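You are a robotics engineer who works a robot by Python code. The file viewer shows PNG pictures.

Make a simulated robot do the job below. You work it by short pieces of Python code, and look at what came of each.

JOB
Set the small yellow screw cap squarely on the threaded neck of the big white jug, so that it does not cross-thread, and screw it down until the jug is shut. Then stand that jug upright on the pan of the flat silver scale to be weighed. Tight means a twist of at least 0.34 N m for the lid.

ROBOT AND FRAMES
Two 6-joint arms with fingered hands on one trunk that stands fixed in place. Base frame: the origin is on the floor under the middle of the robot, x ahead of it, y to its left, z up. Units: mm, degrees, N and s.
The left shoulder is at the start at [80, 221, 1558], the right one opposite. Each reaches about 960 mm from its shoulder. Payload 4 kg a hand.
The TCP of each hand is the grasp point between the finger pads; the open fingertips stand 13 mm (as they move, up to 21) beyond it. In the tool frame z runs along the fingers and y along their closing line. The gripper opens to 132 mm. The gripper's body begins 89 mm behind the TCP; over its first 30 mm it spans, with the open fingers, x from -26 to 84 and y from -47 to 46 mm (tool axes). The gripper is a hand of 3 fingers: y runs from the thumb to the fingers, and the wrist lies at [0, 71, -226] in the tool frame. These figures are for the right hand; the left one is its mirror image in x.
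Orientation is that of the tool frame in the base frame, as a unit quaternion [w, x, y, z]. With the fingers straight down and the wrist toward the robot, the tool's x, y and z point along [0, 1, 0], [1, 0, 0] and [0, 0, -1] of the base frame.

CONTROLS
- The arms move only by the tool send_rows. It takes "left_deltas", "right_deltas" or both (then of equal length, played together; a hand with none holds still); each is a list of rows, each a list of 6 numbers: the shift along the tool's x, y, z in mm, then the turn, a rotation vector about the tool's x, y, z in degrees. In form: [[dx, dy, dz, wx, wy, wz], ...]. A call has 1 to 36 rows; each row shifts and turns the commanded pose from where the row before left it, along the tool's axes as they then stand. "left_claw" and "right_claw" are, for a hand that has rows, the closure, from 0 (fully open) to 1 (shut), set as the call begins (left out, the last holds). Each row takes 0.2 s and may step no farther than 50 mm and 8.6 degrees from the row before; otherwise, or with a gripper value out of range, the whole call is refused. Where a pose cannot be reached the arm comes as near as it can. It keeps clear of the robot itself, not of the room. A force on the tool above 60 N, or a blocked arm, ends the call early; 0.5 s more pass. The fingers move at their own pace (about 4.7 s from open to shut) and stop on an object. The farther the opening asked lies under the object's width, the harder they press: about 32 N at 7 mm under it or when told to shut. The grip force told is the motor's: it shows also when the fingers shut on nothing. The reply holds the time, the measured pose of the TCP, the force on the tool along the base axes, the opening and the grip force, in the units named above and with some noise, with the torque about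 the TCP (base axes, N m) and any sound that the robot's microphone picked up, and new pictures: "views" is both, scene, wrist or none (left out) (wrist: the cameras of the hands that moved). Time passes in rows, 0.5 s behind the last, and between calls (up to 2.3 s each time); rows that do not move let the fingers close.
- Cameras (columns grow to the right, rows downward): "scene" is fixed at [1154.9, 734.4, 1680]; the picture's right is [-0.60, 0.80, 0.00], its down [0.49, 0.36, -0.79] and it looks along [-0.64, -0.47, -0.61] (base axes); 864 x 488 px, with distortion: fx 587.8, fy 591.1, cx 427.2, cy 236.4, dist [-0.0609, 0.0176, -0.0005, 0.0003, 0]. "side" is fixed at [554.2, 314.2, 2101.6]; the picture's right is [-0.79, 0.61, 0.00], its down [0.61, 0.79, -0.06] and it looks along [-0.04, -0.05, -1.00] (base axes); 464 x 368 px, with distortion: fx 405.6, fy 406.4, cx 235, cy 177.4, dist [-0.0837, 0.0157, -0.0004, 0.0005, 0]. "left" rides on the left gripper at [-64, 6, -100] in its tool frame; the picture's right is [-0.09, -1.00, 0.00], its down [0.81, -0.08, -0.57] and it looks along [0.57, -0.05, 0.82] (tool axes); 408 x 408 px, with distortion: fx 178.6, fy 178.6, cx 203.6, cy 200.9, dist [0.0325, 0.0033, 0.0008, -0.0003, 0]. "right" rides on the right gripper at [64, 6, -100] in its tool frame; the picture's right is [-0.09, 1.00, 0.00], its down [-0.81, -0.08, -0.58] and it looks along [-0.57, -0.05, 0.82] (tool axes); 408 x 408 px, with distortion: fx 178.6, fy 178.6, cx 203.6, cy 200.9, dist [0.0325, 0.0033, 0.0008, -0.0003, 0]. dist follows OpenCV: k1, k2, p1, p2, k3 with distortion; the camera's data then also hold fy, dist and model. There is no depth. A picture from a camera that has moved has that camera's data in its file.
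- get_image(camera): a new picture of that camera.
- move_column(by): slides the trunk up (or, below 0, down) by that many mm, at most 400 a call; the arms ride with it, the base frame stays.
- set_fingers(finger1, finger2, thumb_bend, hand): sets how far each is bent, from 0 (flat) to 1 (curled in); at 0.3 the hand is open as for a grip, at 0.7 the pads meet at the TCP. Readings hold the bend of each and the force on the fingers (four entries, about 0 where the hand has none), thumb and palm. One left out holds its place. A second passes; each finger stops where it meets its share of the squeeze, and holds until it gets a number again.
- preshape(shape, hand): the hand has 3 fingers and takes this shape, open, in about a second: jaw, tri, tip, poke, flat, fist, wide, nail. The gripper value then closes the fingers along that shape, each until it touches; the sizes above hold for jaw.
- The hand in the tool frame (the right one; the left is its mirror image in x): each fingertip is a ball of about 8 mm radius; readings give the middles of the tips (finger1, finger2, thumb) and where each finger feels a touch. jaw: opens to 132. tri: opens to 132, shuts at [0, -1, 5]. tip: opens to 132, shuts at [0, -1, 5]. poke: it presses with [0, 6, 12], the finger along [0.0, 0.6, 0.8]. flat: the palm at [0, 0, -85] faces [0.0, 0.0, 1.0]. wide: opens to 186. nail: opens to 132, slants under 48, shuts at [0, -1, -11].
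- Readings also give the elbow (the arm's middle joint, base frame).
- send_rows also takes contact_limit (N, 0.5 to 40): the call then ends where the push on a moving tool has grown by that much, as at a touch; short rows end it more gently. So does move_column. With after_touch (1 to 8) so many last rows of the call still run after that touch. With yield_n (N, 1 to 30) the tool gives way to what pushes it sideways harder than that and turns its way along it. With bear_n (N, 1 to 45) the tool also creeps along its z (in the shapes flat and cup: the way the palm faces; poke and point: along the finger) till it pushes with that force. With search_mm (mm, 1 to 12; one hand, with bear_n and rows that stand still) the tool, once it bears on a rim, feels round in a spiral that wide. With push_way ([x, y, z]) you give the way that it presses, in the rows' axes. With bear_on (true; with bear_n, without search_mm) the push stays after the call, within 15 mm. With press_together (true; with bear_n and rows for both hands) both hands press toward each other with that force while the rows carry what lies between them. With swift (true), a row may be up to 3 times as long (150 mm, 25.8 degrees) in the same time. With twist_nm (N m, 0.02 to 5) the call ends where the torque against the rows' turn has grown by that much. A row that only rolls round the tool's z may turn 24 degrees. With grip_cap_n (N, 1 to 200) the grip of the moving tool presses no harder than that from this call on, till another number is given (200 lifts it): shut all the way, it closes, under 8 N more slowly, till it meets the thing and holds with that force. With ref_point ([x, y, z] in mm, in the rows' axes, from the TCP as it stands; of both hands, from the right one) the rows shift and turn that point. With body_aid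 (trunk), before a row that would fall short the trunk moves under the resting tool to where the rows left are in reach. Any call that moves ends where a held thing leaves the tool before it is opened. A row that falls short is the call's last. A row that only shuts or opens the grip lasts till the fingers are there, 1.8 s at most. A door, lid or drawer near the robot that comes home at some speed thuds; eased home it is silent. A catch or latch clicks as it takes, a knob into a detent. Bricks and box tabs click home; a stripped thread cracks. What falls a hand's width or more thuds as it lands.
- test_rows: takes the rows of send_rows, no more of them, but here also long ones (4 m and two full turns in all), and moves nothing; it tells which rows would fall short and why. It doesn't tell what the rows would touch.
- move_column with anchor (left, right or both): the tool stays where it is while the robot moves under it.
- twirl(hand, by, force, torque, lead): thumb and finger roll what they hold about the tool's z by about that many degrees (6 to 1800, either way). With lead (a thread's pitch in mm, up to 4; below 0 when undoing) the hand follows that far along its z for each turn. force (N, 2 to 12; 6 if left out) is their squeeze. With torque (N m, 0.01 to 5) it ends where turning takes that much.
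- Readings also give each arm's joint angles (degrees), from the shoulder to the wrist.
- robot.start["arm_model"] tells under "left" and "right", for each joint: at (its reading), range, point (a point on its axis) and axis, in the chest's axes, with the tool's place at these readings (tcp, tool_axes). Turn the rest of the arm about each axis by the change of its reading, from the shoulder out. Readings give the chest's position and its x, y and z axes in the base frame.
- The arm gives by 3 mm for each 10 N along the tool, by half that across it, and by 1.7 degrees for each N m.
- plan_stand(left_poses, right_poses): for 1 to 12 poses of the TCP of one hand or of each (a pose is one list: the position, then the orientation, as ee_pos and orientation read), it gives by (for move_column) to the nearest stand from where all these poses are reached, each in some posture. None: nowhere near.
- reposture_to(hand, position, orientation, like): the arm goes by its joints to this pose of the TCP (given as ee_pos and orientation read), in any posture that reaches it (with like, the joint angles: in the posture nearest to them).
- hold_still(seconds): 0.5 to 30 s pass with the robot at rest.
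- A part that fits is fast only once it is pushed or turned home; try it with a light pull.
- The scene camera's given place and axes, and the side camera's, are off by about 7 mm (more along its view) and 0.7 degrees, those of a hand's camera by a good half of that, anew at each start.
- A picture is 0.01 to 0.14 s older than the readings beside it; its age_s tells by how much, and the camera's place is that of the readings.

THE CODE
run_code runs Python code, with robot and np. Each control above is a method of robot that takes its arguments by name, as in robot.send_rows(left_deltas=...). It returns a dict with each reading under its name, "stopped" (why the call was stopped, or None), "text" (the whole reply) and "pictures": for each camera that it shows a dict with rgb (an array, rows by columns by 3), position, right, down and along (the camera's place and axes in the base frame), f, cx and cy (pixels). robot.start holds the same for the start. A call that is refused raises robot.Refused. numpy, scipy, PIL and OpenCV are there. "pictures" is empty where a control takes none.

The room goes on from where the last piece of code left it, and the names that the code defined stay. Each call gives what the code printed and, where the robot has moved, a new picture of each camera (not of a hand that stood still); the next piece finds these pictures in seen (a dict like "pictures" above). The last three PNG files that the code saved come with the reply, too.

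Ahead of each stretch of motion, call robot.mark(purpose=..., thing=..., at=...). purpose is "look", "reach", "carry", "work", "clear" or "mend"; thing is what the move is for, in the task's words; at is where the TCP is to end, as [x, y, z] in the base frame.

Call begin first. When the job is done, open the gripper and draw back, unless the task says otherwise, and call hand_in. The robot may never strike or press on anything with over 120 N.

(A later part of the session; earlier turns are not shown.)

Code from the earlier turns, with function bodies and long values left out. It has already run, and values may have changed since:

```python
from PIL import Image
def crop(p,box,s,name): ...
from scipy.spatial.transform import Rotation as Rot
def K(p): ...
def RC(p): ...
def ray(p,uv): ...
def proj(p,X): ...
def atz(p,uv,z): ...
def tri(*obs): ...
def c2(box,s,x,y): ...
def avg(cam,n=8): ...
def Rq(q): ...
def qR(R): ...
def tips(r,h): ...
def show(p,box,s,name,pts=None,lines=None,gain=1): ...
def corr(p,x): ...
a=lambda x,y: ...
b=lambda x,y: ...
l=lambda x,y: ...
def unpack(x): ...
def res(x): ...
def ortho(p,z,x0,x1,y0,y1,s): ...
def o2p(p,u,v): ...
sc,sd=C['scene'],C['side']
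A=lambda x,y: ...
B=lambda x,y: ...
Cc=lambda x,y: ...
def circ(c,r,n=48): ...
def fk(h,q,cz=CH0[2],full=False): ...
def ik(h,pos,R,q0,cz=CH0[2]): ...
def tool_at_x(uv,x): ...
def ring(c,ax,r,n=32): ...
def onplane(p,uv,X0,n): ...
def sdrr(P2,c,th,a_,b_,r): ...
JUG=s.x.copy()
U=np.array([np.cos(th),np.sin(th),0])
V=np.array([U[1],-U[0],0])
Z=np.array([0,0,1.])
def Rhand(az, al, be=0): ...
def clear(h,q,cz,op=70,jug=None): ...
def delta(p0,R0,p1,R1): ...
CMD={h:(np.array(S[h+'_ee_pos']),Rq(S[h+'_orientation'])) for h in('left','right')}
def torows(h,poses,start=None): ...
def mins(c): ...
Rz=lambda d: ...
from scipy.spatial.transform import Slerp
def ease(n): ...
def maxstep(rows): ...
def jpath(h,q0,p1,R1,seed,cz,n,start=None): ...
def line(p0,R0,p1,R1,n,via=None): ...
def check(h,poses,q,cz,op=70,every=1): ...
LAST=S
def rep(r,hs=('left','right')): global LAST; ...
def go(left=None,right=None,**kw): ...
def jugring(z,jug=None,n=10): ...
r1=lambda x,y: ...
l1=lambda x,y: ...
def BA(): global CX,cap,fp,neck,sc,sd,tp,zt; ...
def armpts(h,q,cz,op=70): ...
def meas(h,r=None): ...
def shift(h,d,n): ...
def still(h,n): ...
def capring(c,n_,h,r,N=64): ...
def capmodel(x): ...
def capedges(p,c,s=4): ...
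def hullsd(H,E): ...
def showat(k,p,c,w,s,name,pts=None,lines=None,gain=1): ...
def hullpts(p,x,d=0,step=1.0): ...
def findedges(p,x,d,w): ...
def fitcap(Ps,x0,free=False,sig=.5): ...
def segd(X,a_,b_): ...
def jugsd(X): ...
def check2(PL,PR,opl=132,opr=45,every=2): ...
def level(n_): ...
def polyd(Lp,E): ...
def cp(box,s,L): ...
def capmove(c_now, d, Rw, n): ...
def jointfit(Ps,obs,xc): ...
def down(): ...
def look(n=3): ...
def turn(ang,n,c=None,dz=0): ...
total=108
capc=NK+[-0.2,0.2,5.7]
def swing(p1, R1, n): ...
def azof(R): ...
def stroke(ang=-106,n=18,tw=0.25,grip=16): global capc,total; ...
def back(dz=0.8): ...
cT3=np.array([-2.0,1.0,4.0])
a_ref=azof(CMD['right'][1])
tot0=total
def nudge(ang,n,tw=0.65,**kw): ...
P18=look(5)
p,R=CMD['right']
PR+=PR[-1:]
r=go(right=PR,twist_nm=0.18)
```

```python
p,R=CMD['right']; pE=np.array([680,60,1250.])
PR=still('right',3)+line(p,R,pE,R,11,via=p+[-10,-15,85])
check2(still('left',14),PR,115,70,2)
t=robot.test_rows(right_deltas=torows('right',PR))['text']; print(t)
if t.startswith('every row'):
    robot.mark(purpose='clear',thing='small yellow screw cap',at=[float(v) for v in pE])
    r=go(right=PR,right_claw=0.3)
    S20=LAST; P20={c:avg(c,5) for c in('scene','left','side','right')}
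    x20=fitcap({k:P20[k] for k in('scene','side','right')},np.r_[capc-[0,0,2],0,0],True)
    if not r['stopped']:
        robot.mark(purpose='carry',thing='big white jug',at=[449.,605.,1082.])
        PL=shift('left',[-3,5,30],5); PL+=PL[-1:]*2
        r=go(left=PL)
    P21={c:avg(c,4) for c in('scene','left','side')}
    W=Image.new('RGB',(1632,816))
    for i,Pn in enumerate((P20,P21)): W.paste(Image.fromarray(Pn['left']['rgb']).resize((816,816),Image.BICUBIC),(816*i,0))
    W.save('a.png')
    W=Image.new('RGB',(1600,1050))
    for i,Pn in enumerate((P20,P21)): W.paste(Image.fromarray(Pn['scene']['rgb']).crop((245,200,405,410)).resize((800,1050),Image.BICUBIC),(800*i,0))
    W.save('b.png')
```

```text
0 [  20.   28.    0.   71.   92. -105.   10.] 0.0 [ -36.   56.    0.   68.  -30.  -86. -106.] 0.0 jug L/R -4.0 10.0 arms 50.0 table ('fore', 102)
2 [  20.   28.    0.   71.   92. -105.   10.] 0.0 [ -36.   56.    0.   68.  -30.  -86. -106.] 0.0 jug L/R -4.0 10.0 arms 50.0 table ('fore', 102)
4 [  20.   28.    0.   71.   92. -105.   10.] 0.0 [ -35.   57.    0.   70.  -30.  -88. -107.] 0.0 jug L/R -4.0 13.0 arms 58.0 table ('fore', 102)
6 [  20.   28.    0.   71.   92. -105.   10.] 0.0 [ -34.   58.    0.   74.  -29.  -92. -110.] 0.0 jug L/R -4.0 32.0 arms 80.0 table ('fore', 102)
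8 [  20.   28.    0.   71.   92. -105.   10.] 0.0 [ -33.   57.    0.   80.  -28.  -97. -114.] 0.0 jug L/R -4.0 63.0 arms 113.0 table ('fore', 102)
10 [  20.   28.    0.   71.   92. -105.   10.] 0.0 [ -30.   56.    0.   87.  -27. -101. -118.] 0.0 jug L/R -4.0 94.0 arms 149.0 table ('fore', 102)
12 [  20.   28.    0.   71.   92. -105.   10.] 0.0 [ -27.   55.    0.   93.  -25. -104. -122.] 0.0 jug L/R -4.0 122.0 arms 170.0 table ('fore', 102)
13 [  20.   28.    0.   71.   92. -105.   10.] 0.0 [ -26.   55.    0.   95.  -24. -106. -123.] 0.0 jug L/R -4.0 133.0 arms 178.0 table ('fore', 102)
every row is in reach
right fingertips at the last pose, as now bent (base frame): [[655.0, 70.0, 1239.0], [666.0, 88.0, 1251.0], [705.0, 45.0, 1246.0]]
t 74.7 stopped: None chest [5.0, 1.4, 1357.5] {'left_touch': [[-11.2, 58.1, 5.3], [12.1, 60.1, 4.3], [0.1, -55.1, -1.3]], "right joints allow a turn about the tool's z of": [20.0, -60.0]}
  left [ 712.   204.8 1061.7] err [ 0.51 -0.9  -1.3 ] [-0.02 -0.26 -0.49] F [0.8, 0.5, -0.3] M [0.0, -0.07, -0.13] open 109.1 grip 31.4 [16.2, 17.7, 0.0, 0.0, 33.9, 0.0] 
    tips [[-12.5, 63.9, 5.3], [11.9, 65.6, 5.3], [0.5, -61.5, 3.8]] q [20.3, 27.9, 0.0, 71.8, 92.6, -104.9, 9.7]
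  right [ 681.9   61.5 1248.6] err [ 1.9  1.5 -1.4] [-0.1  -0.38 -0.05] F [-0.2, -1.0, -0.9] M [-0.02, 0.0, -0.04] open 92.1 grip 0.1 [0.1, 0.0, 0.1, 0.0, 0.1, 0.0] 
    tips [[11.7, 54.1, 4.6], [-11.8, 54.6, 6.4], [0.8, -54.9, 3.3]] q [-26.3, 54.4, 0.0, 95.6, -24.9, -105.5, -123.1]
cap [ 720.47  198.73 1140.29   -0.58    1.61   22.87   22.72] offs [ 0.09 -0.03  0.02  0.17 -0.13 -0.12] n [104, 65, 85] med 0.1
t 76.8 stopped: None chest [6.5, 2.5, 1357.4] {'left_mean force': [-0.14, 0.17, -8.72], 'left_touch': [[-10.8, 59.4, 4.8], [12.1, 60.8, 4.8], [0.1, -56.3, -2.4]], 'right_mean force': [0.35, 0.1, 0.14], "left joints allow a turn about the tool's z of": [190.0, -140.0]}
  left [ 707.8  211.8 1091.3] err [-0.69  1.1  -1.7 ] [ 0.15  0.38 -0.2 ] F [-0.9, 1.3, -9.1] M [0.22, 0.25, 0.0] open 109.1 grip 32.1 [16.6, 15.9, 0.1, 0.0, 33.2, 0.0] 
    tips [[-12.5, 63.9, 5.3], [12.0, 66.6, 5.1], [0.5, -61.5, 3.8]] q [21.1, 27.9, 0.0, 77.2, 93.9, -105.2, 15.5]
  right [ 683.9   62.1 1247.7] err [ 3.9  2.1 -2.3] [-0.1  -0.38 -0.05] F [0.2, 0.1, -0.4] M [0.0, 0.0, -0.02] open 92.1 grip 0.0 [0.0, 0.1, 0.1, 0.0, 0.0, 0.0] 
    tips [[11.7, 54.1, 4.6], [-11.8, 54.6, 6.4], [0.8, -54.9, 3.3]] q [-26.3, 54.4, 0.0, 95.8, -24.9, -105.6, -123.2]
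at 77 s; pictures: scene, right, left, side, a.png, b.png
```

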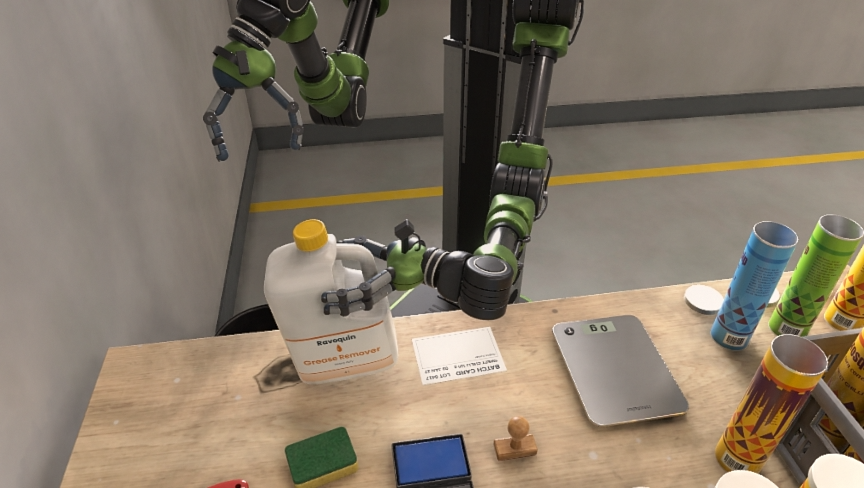

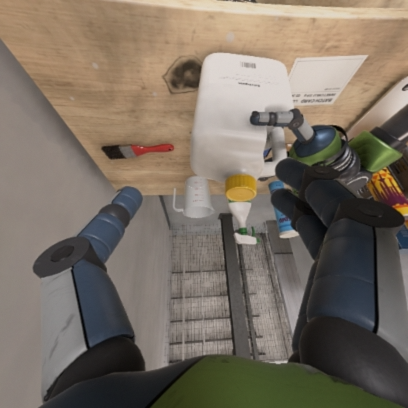

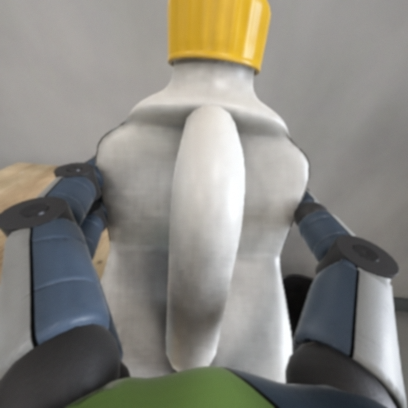

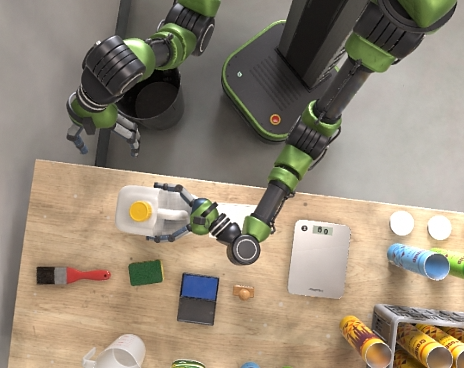

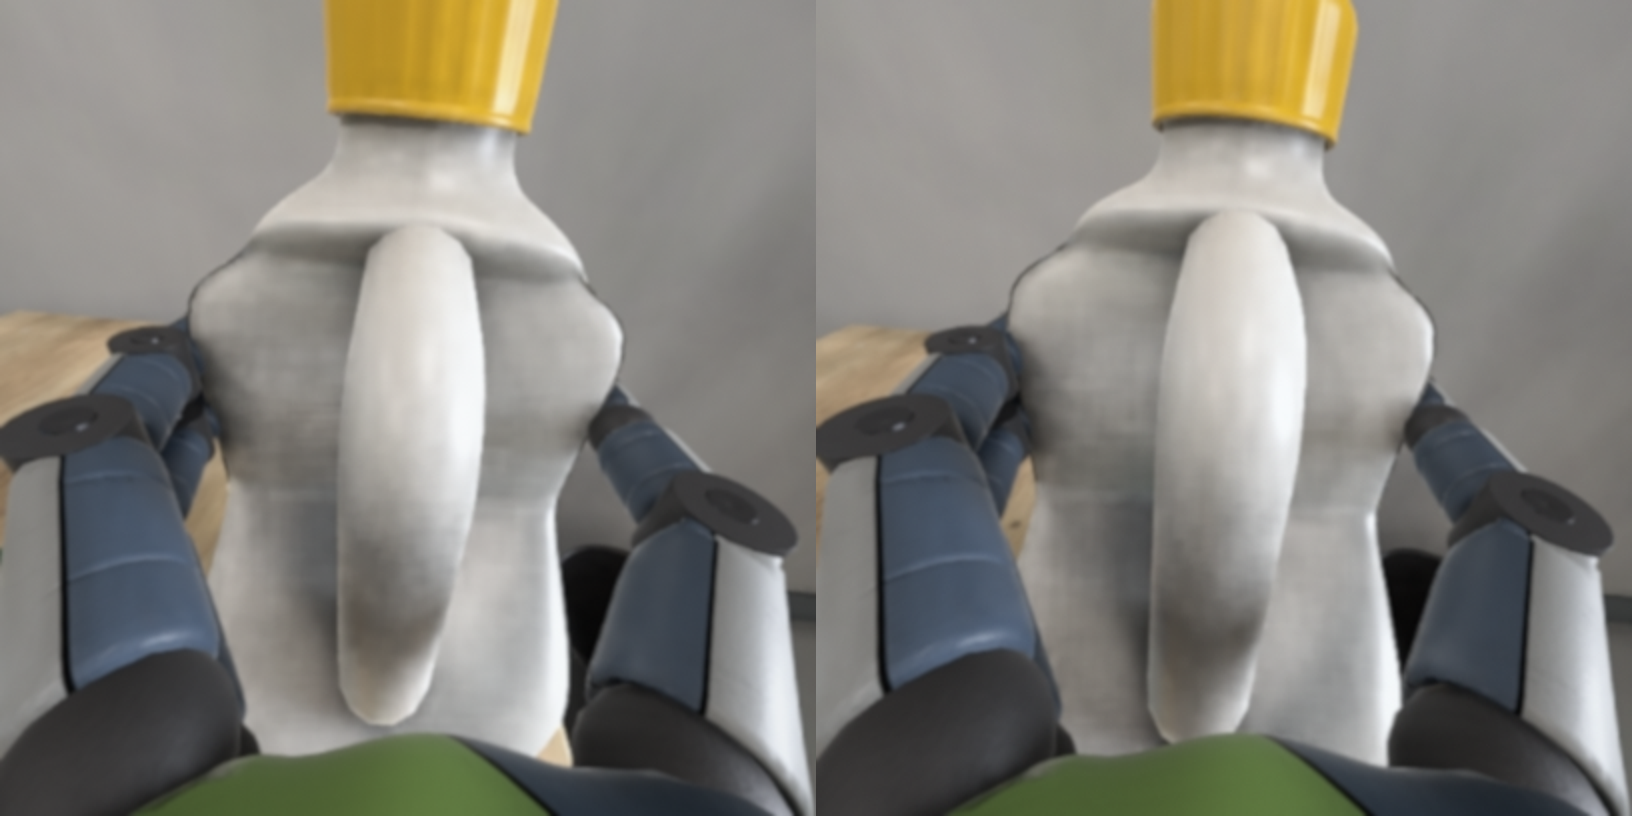

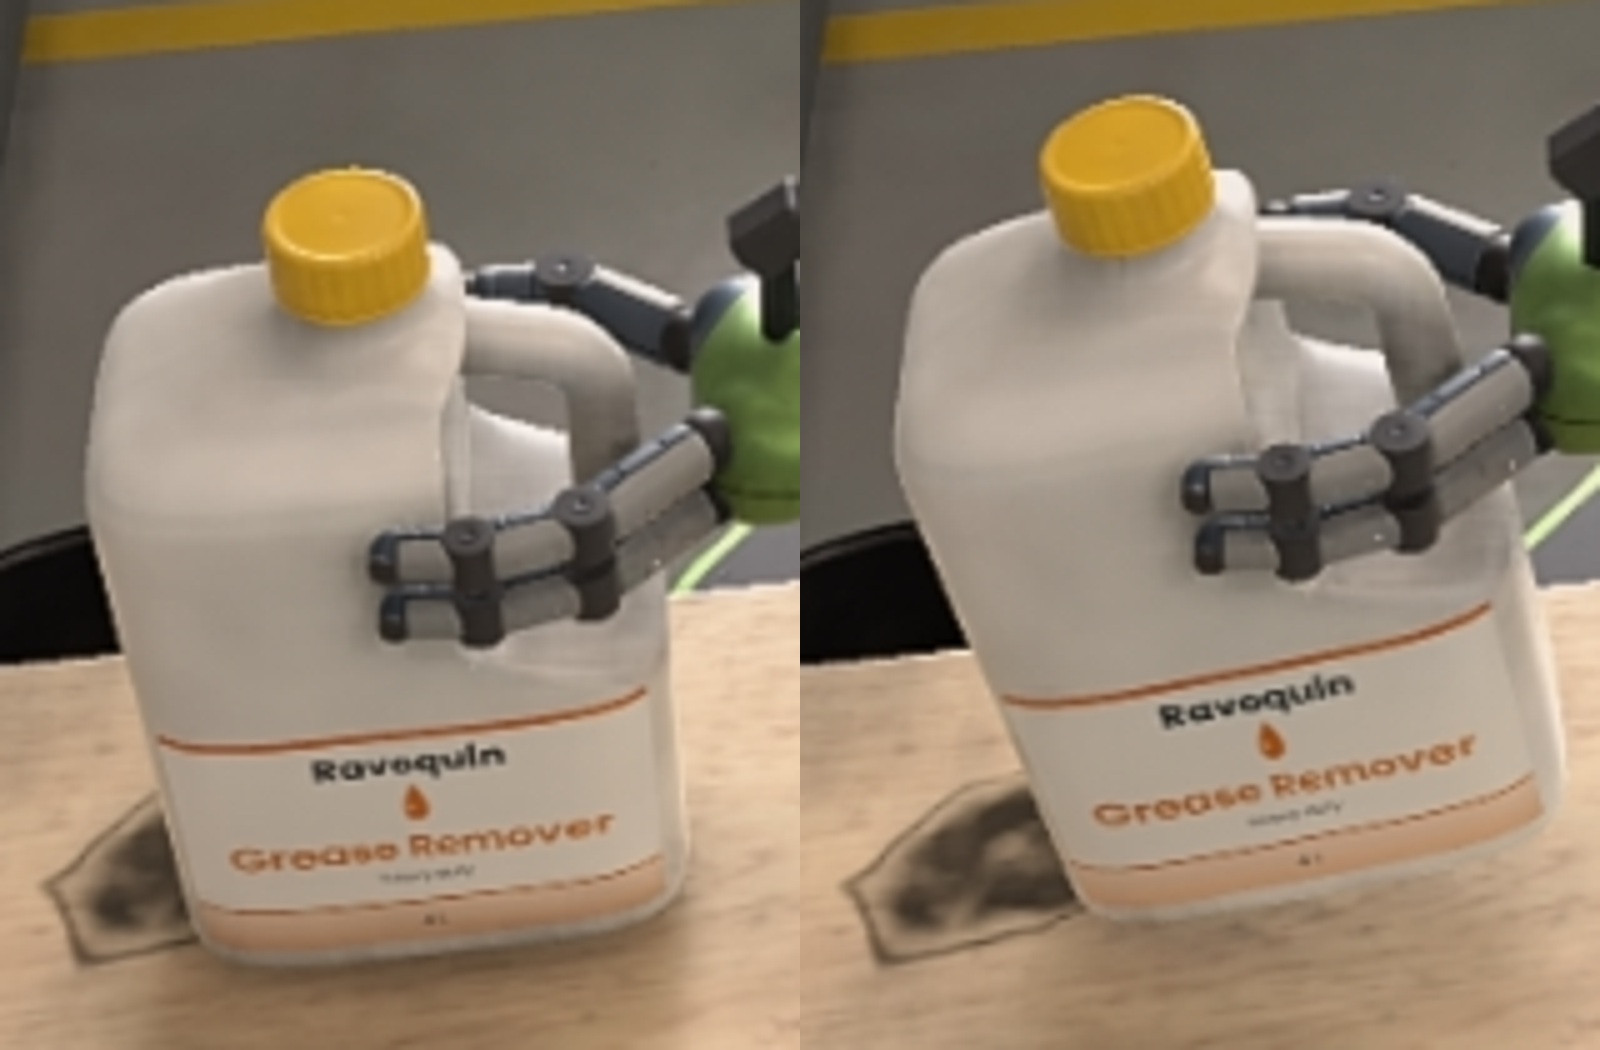

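```python
x21=fitcap({k:P21[k] for k in('scene','side')},np.r_[724,196,1169,5,-5])
r=robot.hold_still(seconds=1.0); rep(r,('left',))
S22=LAST; P22={c:avg(c,5) for c in('scene','left','side','right')}
x22=fitcap({k:P22[k] for k in('scene','side')},x21)
x22b=fitcap({k:P22[k] for k in('scene','side','right')},x21,True)
print(np.abs(P22['left']['rgb'].astype(float)-P21['left']['rgb'])[:,100:320].mean())
W=Image.new('RGB',(1632,816))
for i,Pn in enumerate((P21,P22)): W.paste(Image.fromarray(Pn['left']['rgb']).resize((816,816),Image.BICUBIC),(816*i,0))
W.save('a.png')
W=Image.new('RGB',(1600,1050))
for i,Pn in enumerate((P20,P22)): W.paste(Image.fromarray(Pn['scene']['rgb']).crop((245,200,405,410)).resize((800,1050),Image.BICUBIC),(800*i,0))
W.save('b.png')
W=Image.new('RGB',(1700,900))
for i,Pn in enumerate((P20,P22)): W.paste(Image.fromarray(Pn['right']['rgb']).crop((175,35,345,215)).resize((850,900),Image.BICUBIC),(850*i,0))
W.save('c.png')
```

```text
cap [ 718.16  191.54 1159.04    4.24   -2.7 ] offs [ 0.2  -1.32 -1.02  3.85] n [106, 69] med 0.16
t 77.8 stopped: None chest [6.0, 2.9, 1357.4] {'left_mean force': [-0.1, 0.12, -8.83], 'left_touch': [[-11.6, 59.5, 5.3], [12.4, 59.6, 5.3], [-0.3, -55.7, -2.3]], 'right_mean force': [-0.08, -0.27, -0.02]}
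  left [ 707.9  211.8 1091.4] err [-0.59  1.1  -1.6 ] [ 0.17  0.19 -0.28] F [-0.1, -0.1, -9.3] M [-0.13, -0.1, -0.02] open 109.1 grip 32.2 [15.4, 17.6, 0.0, 0.1, 33.6, 0.1] 
    tips [[-12.5, 63.9, 5.3], [11.9, 65.3, 5.0], [0.5, -61.5, 3.8]] q [21.1, 27.8, 0.0, 77.3, 93.9, -105.2, 15.5]
cap [ 714.49  195.47 1160.29    0.81    0.98] offs [ 0.34 -1.35 -1.47  3.65] n [107, 69] med 0.18
cap [ 720.12  201.26 1168.68    2.65   -1.71   22.95   22.8 ] offs [ 0.99 -0.13 -0.26  0.14 -0.65 -0.08] n [106, 68, 98] med 0.1
4.697467320261438
at 78 s; pictures: scene, side, a.png, b.png, c.png
```

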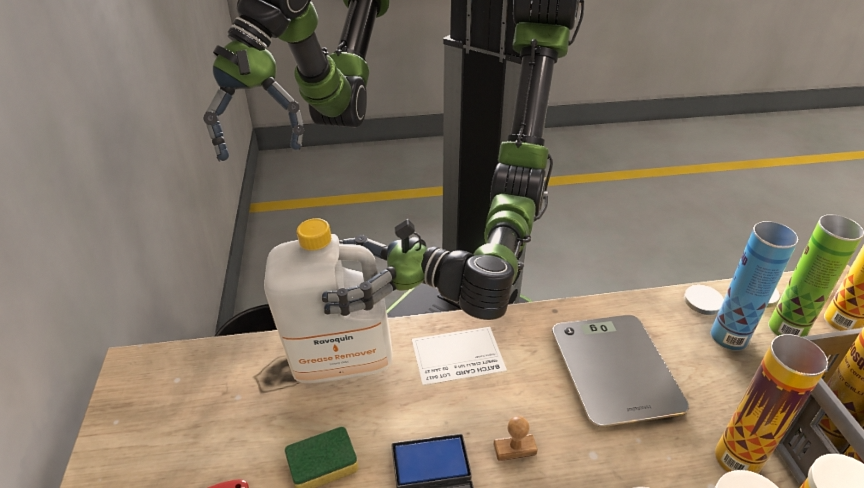

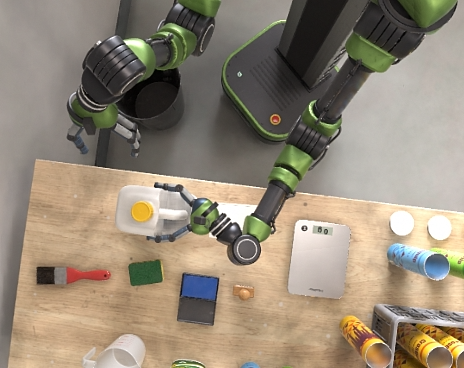

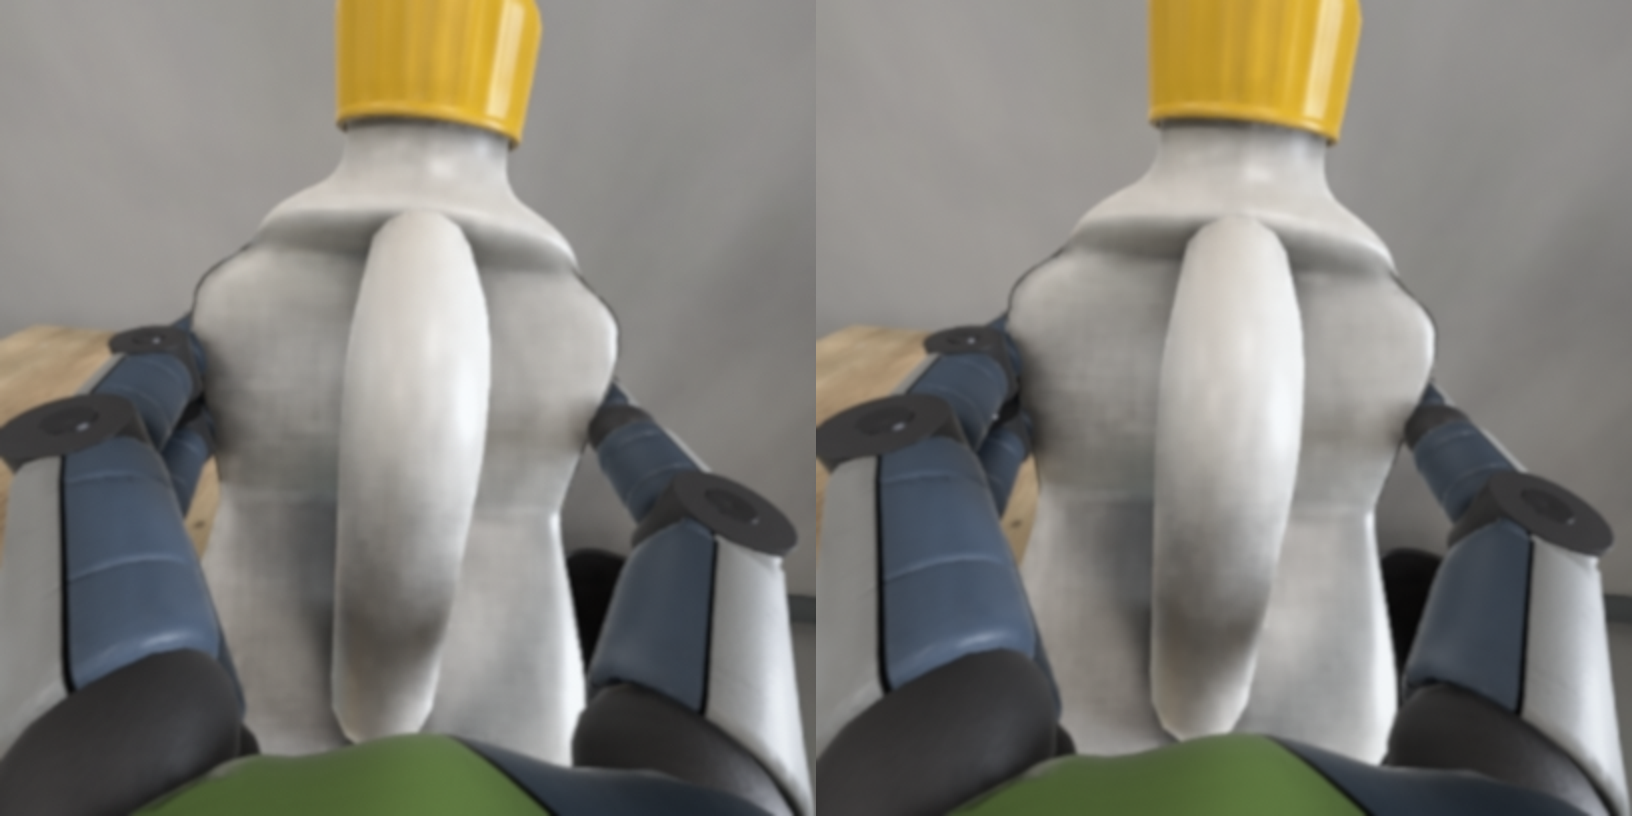

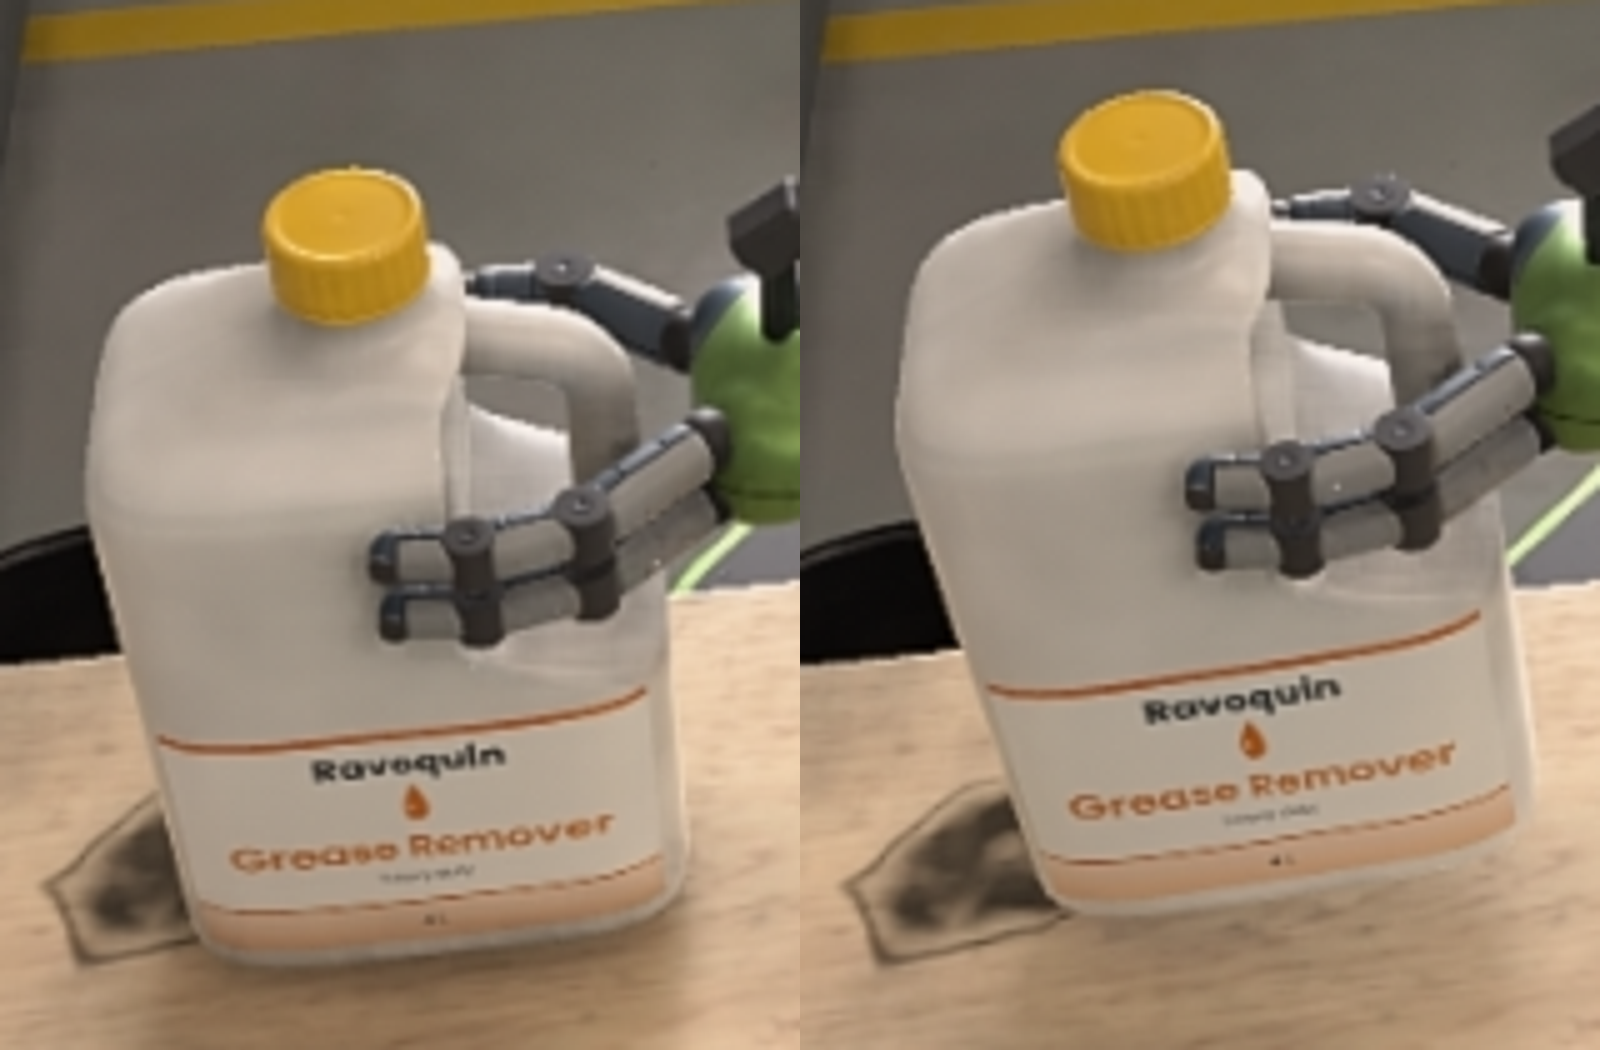

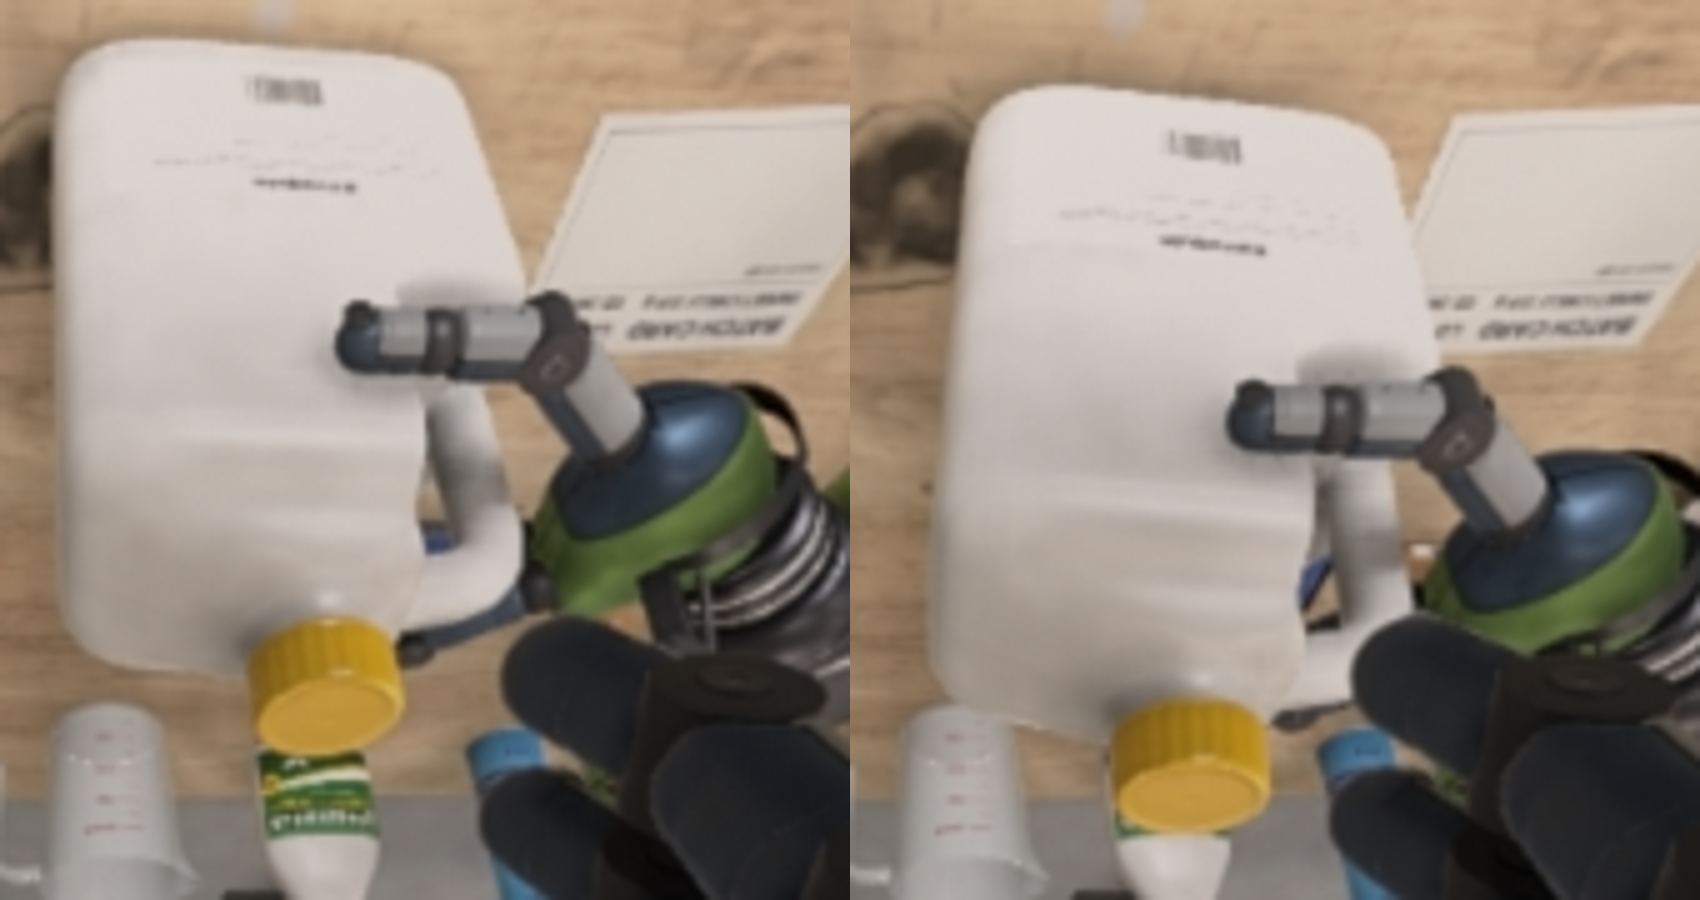

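```python
cs=np.array([atz(sd,b(*uv),901) for uv in [(630,235),(970,270),(920,718),(580,685)]]); SC=cs.mean(0); SV=(cs[2]+cs[3]-cs[0]-cs[1]); SV/=np.linalg.norm(SV); print(SC,SV)
JT=SC+17*SV
p0,R0=CMD['left']; yaw=np.degrees(np.arctan2(SV[1],SV[0])-np.arctan2(-U[1],-U[0]))+0.5
R1=Rz(yaw)@Rot.from_rotvec(-V*np.radians(4.2)).as_matrix()@R0
p1=np.r_[(JT-12*SV)[:2],1110.]
n=30; sl=Slerp([0,1],Rot.from_matrix([R0,R1])); PL=[]
for t_ in np.linspace(0,1,n+1)[1:]:
    s=min(3*t_**2-2*t_**3,1); PL.append((p0+(p1-p0)*s+Z*22*np.sin(np.pi*t_)**2,sl(s).as_matrix()))
check('left',PL,LAST['left_joint angles'],1357,115,4)
t=robot.test_rows(left_deltas=torows('left',PL))['text']; print(t,maxstep(torows('left',PL)))
if t.startswith('every row'):
    robot.mark(purpose='carry',thing='big white jug',at=[float(p1[0]),float(p1[1]),1083.])
    r=go(left=PL)
    S23=LAST; P23={c:avg(c,4) for c in('scene','left','side','right')}
    rings=[jugring(z,np.r_[JT[:2],np.arctan2(-SV[1],-SV[0]),JUG[3:]]) for z in(901,928,1128)]
    showat('scene',P23['scene'],np.r_[JT[:2],1030],120,5,'a.png',None,rings[1:])
    showat('side',P23['side'],np.r_[JT[:2],1000],70,8,'b.png',None,rings[1:])
```

```text
[444.9  599.72 901.  ] [0.7  0.71 0.  ]
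0 [ 708.  212. 1093.] [  21.   28.    0.   76.   94. -105.   15.] 0.0 ('fing', -7, 'fore', 111) fing 189
4 [ 689.  240. 1100.] [  24.   23.    0.   85.   94. -101.   18.] 0.0 ('fing', -10, 'fore', 108) fing 195
8 [ 652.  295. 1111.] [ 30.  15.   0.  99.  92. -95.  23.] 0.0 ('fing', -1, 'fore', 115) fing 206
12 [ 604.  368. 1121.] [ 39.   6.   0. 112.  89. -87.  26.] 0.0 ('fing', 64, 'fore', 137) fing 214
16 [ 553.  446. 1124.] [ 47.  -1.   0. 120.  85. -78.  27.] 0.0 ('fing', 143, 'fore', 156) fing 216
20 [ 505.  518. 1121.] [ 54.  -5.   0. 123.  81. -69.  27.] 0.0 ('fing', 222, 'fore', 166) fing 211
24 [ 468.  574. 1114.] [ 58.  -7.   0. 124.  78. -61.  26.] 0.0 ('fing', 289, 'fore', 166) fing 204
28 [ 449.  602. 1110.] [ 59.  -7.   0. 123.  76. -56.  26.] 0.0 ('fing', 320, 'fore', 163) fing 199
29 [ 448.  603. 1110.] [ 59.  -7.   0. 123.  76. -56.  26.] 0.0 ('fing', 321, 'fore', 163) fing 199
every row is in reach
left fingertips at the last pose, as now bent (base frame): [[407.0, 652.0, 1121.0], [408.0, 654.0, 1097.0], [497.0, 563.0, 1109.0]] (np.float64(23.5), np.float64(4.5))
t 84.3 stopped: None chest [4.0, 2.6, 1357.2] {'left_touch': [[-10.9, 59.2, 4.3], [12.6, 60.2, 5.6], [-0.1, -56.3, 3.1]], "left joints allow a turn about the tool's z of": [260.0, -80.0]}
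  left [ 449.3  603.5 1108.3] err [ 0.89  0.23 -1.7 ] [ 0.11 -0.06 -0.24] F [1.2, 2.4, -8.9] M [0.17, -0.21, -0.03] open 108.0 grip 32.1 [13.8, 17.4, 0.0, 0.0, 32.6, 0.0] 
    tips [[-12.5, 63.9, 5.3], [11.9, 65.3, 5.0], [0.5, -61.5, 3.8]] q [59.5, -7.6, 0.0, 122.9, 76.4, -56.1, 25.4]
  right [ 680.4   61.  1248.4] err [ 0.4  1.  -1.6] [-0.1  -0.38 -0.05] F [-0.1, 1.2, 0.6] M [0.01, 0.0, 0.01] open 92.1 grip 0.0 [0.0, 0.0, 0.0, 0.1, 0.1, 0.0] 
    tips [[11.7, 54.1, 4.6], [-11.8, 54.6, 6.4], [0.8, -54.9, 3.3]] q [-26.2, 54.4, 0.0, 95.5, -24.8, -105.4, -123.1]
at 84 s; pictures: scene, left, side, a.png, b.png
```

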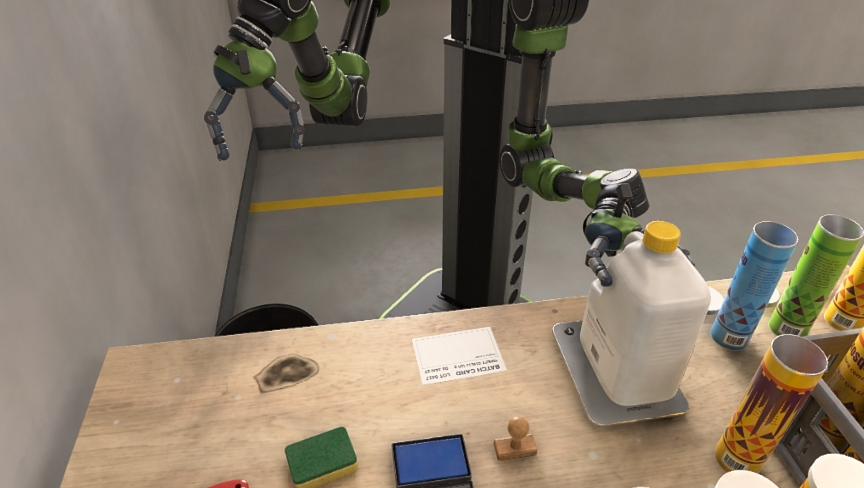

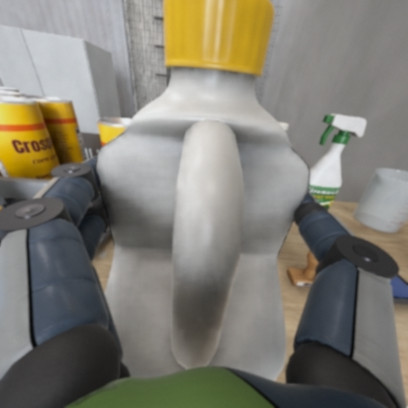

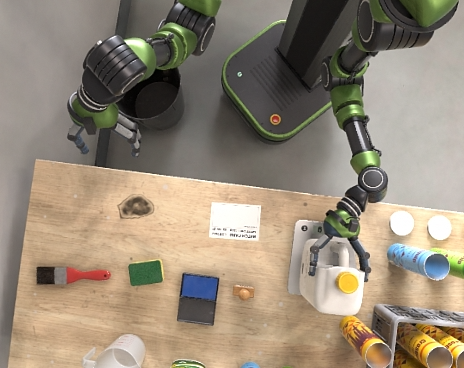

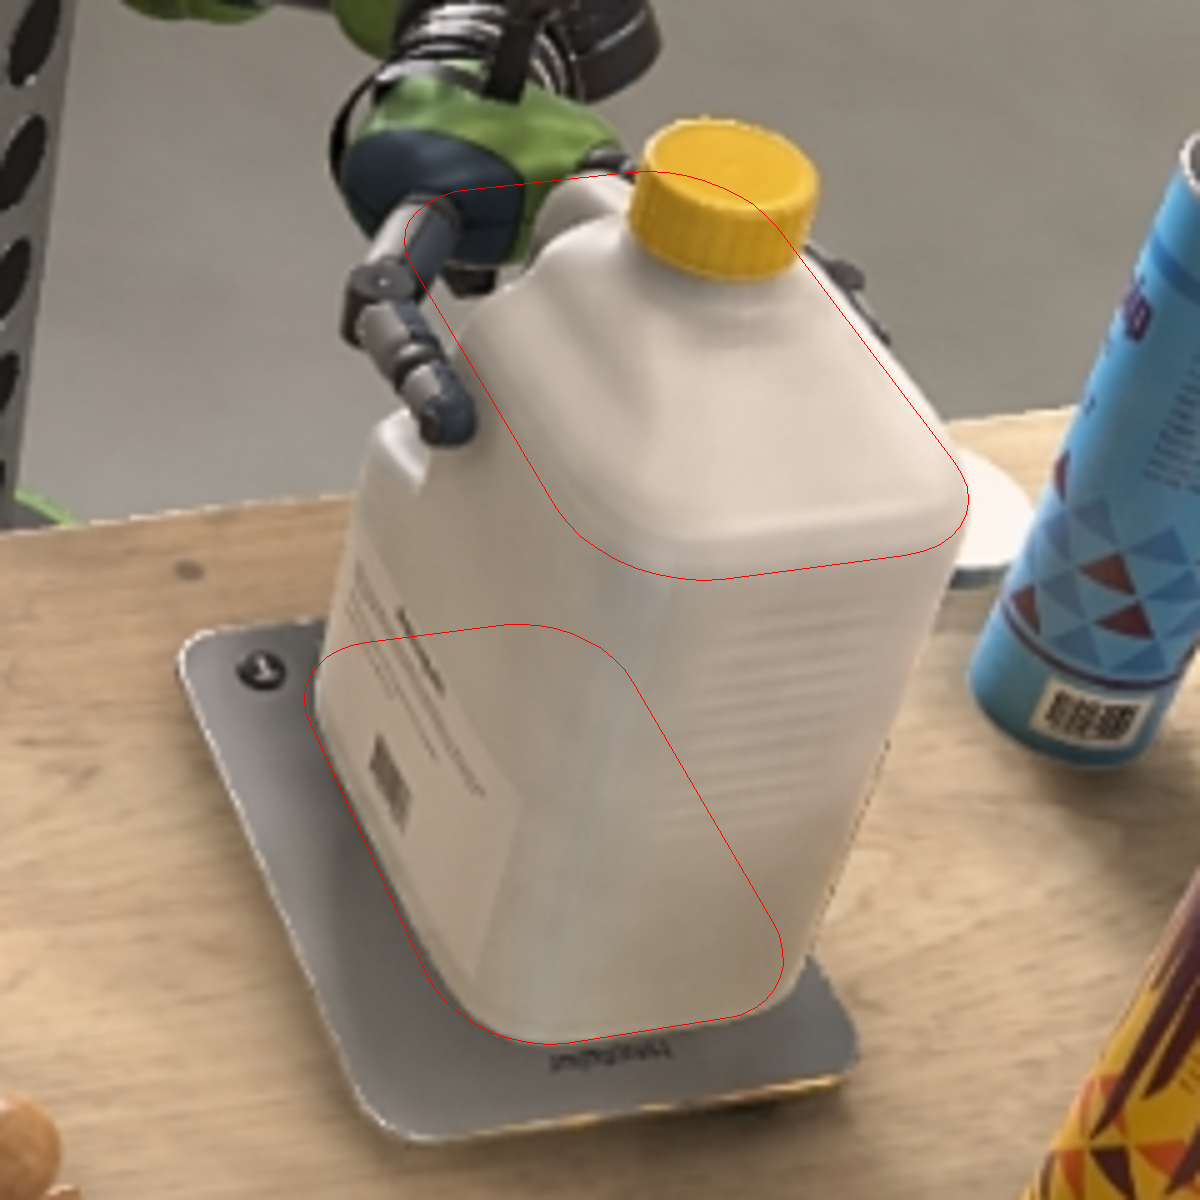

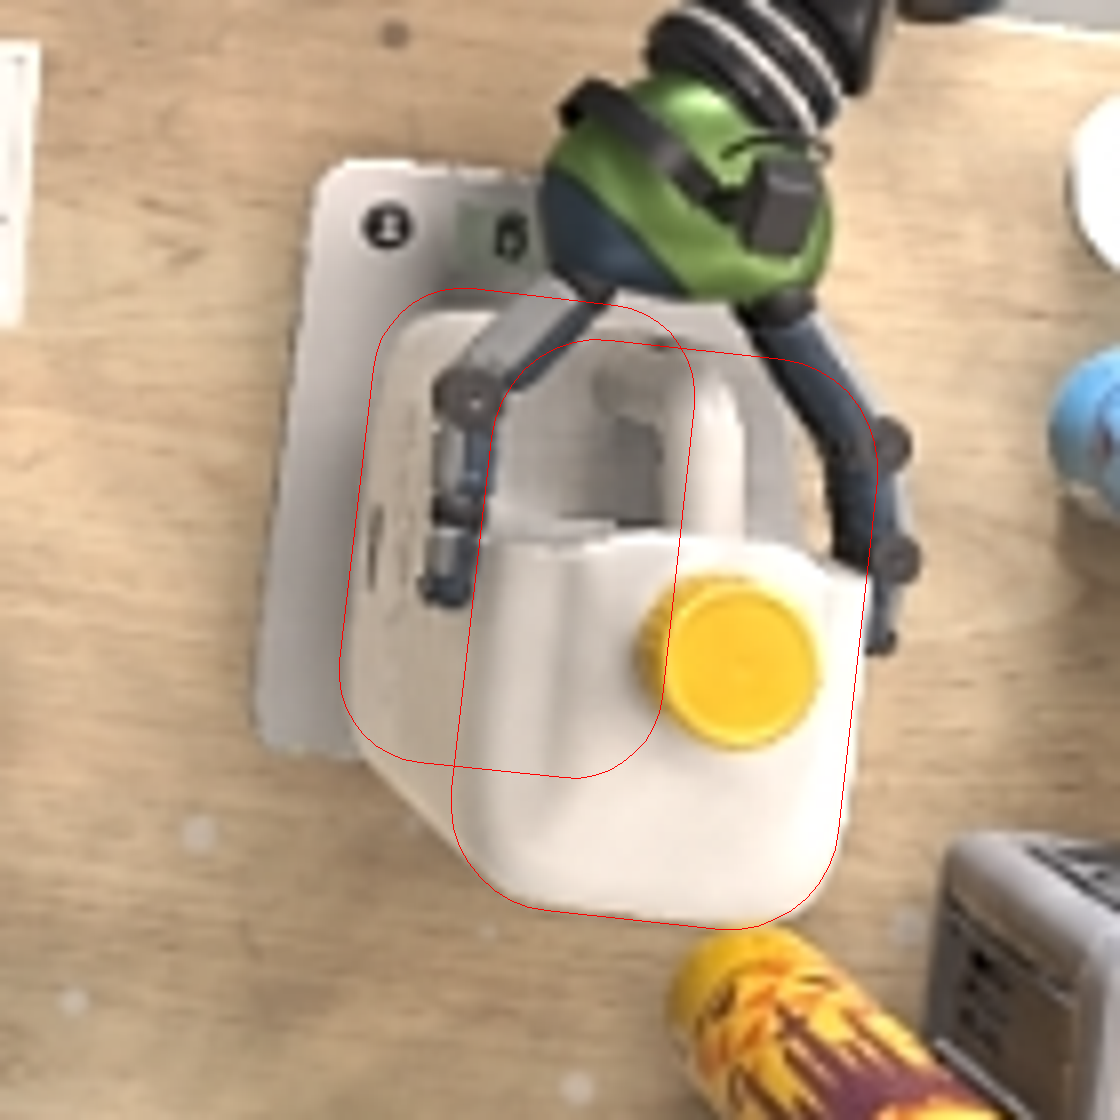

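```python
p,R=CMD['left']; SU=np.cross(Z,SV); d=-2*SV-2*SU
zs=np.cumsum([3,5,5,4,3,2,2,2,2,2,2,2])
PL=[(p+d*min(1,(i+1)/4)-Z*z,R) for i,z in enumerate(zs)]
r=go(left=PL,contact_limit=8.5)
S24=LAST; P24={c:avg(c,4) for c in('scene','side')}
rings=[jugring(z,np.r_[JT[:2],np.arctan2(-SV[1],-SV[0]),JUG[3:]]) for z in(904,1104)]
showat('scene',P24['scene'],np.r_[JT[:2],1030],120,5,'a.png',None,rings)
showat('side',P24['side'],np.r_[JT[:2],1000],70,8,'b.png',None,rings);
```

```text
t 87.0 stopped: stopped in row 11 (left hand): the force on the tool changed by as much as was asked; the commanded pose now lies on the row's line, as far along as the tool got chest [3.8, 2.1, 1357.2] {'left_touch': [[-11.2, 58.9, 4.3], [12.0, 60.6, 5.1], [-0.3, -55.9, 0.2]], "left joints allow a turn about the tool's z of": [250.0, -70.0], 'stopped in row 11 (left hand)': "the force on the tool changed by as much as was asked; the commanded pose now lies on the row's line, as far along as the tool got"}
  left [ 450.8  599.6 1082.7] err [0. 0. 0.] [0. 0. 0.] F [-1.0, -0.8, -3.2] M [0.06, -0.05, 0.0] open 108.0 grip 31.8 [14.7, 16.9, 0.1, 0.0, 33.1, 0.1] 
    tips [[-12.5, 63.9, 5.3], [11.9, 65.3, 5.0], [0.5, -61.5, 3.8]] q [59.0, -9.3, 0.0, 119.9, 79.7, -54.7, 19.5]
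  right [ 680.7   61.3 1248.2] err [ 0.7  1.3 -1.8] [-0.1  -0.38 -0.05] F [-0.1, 0.7, 0.7] M [0.02, 0.02, 0.01] open 92.1 grip 0.0 [0.0, 0.0, 0.0, 0.1, 0.1, 0.0] 
    tips [[11.7, 54.1, 4.6], [-11.8, 54.6, 6.4], [0.8, -54.9, 3.3]] q [-26.3, 54.5, 0.0, 95.3, -24.8, -105.3, -123.0]
at 87 s; pictures: scene, left, side, a.png, b.png
```

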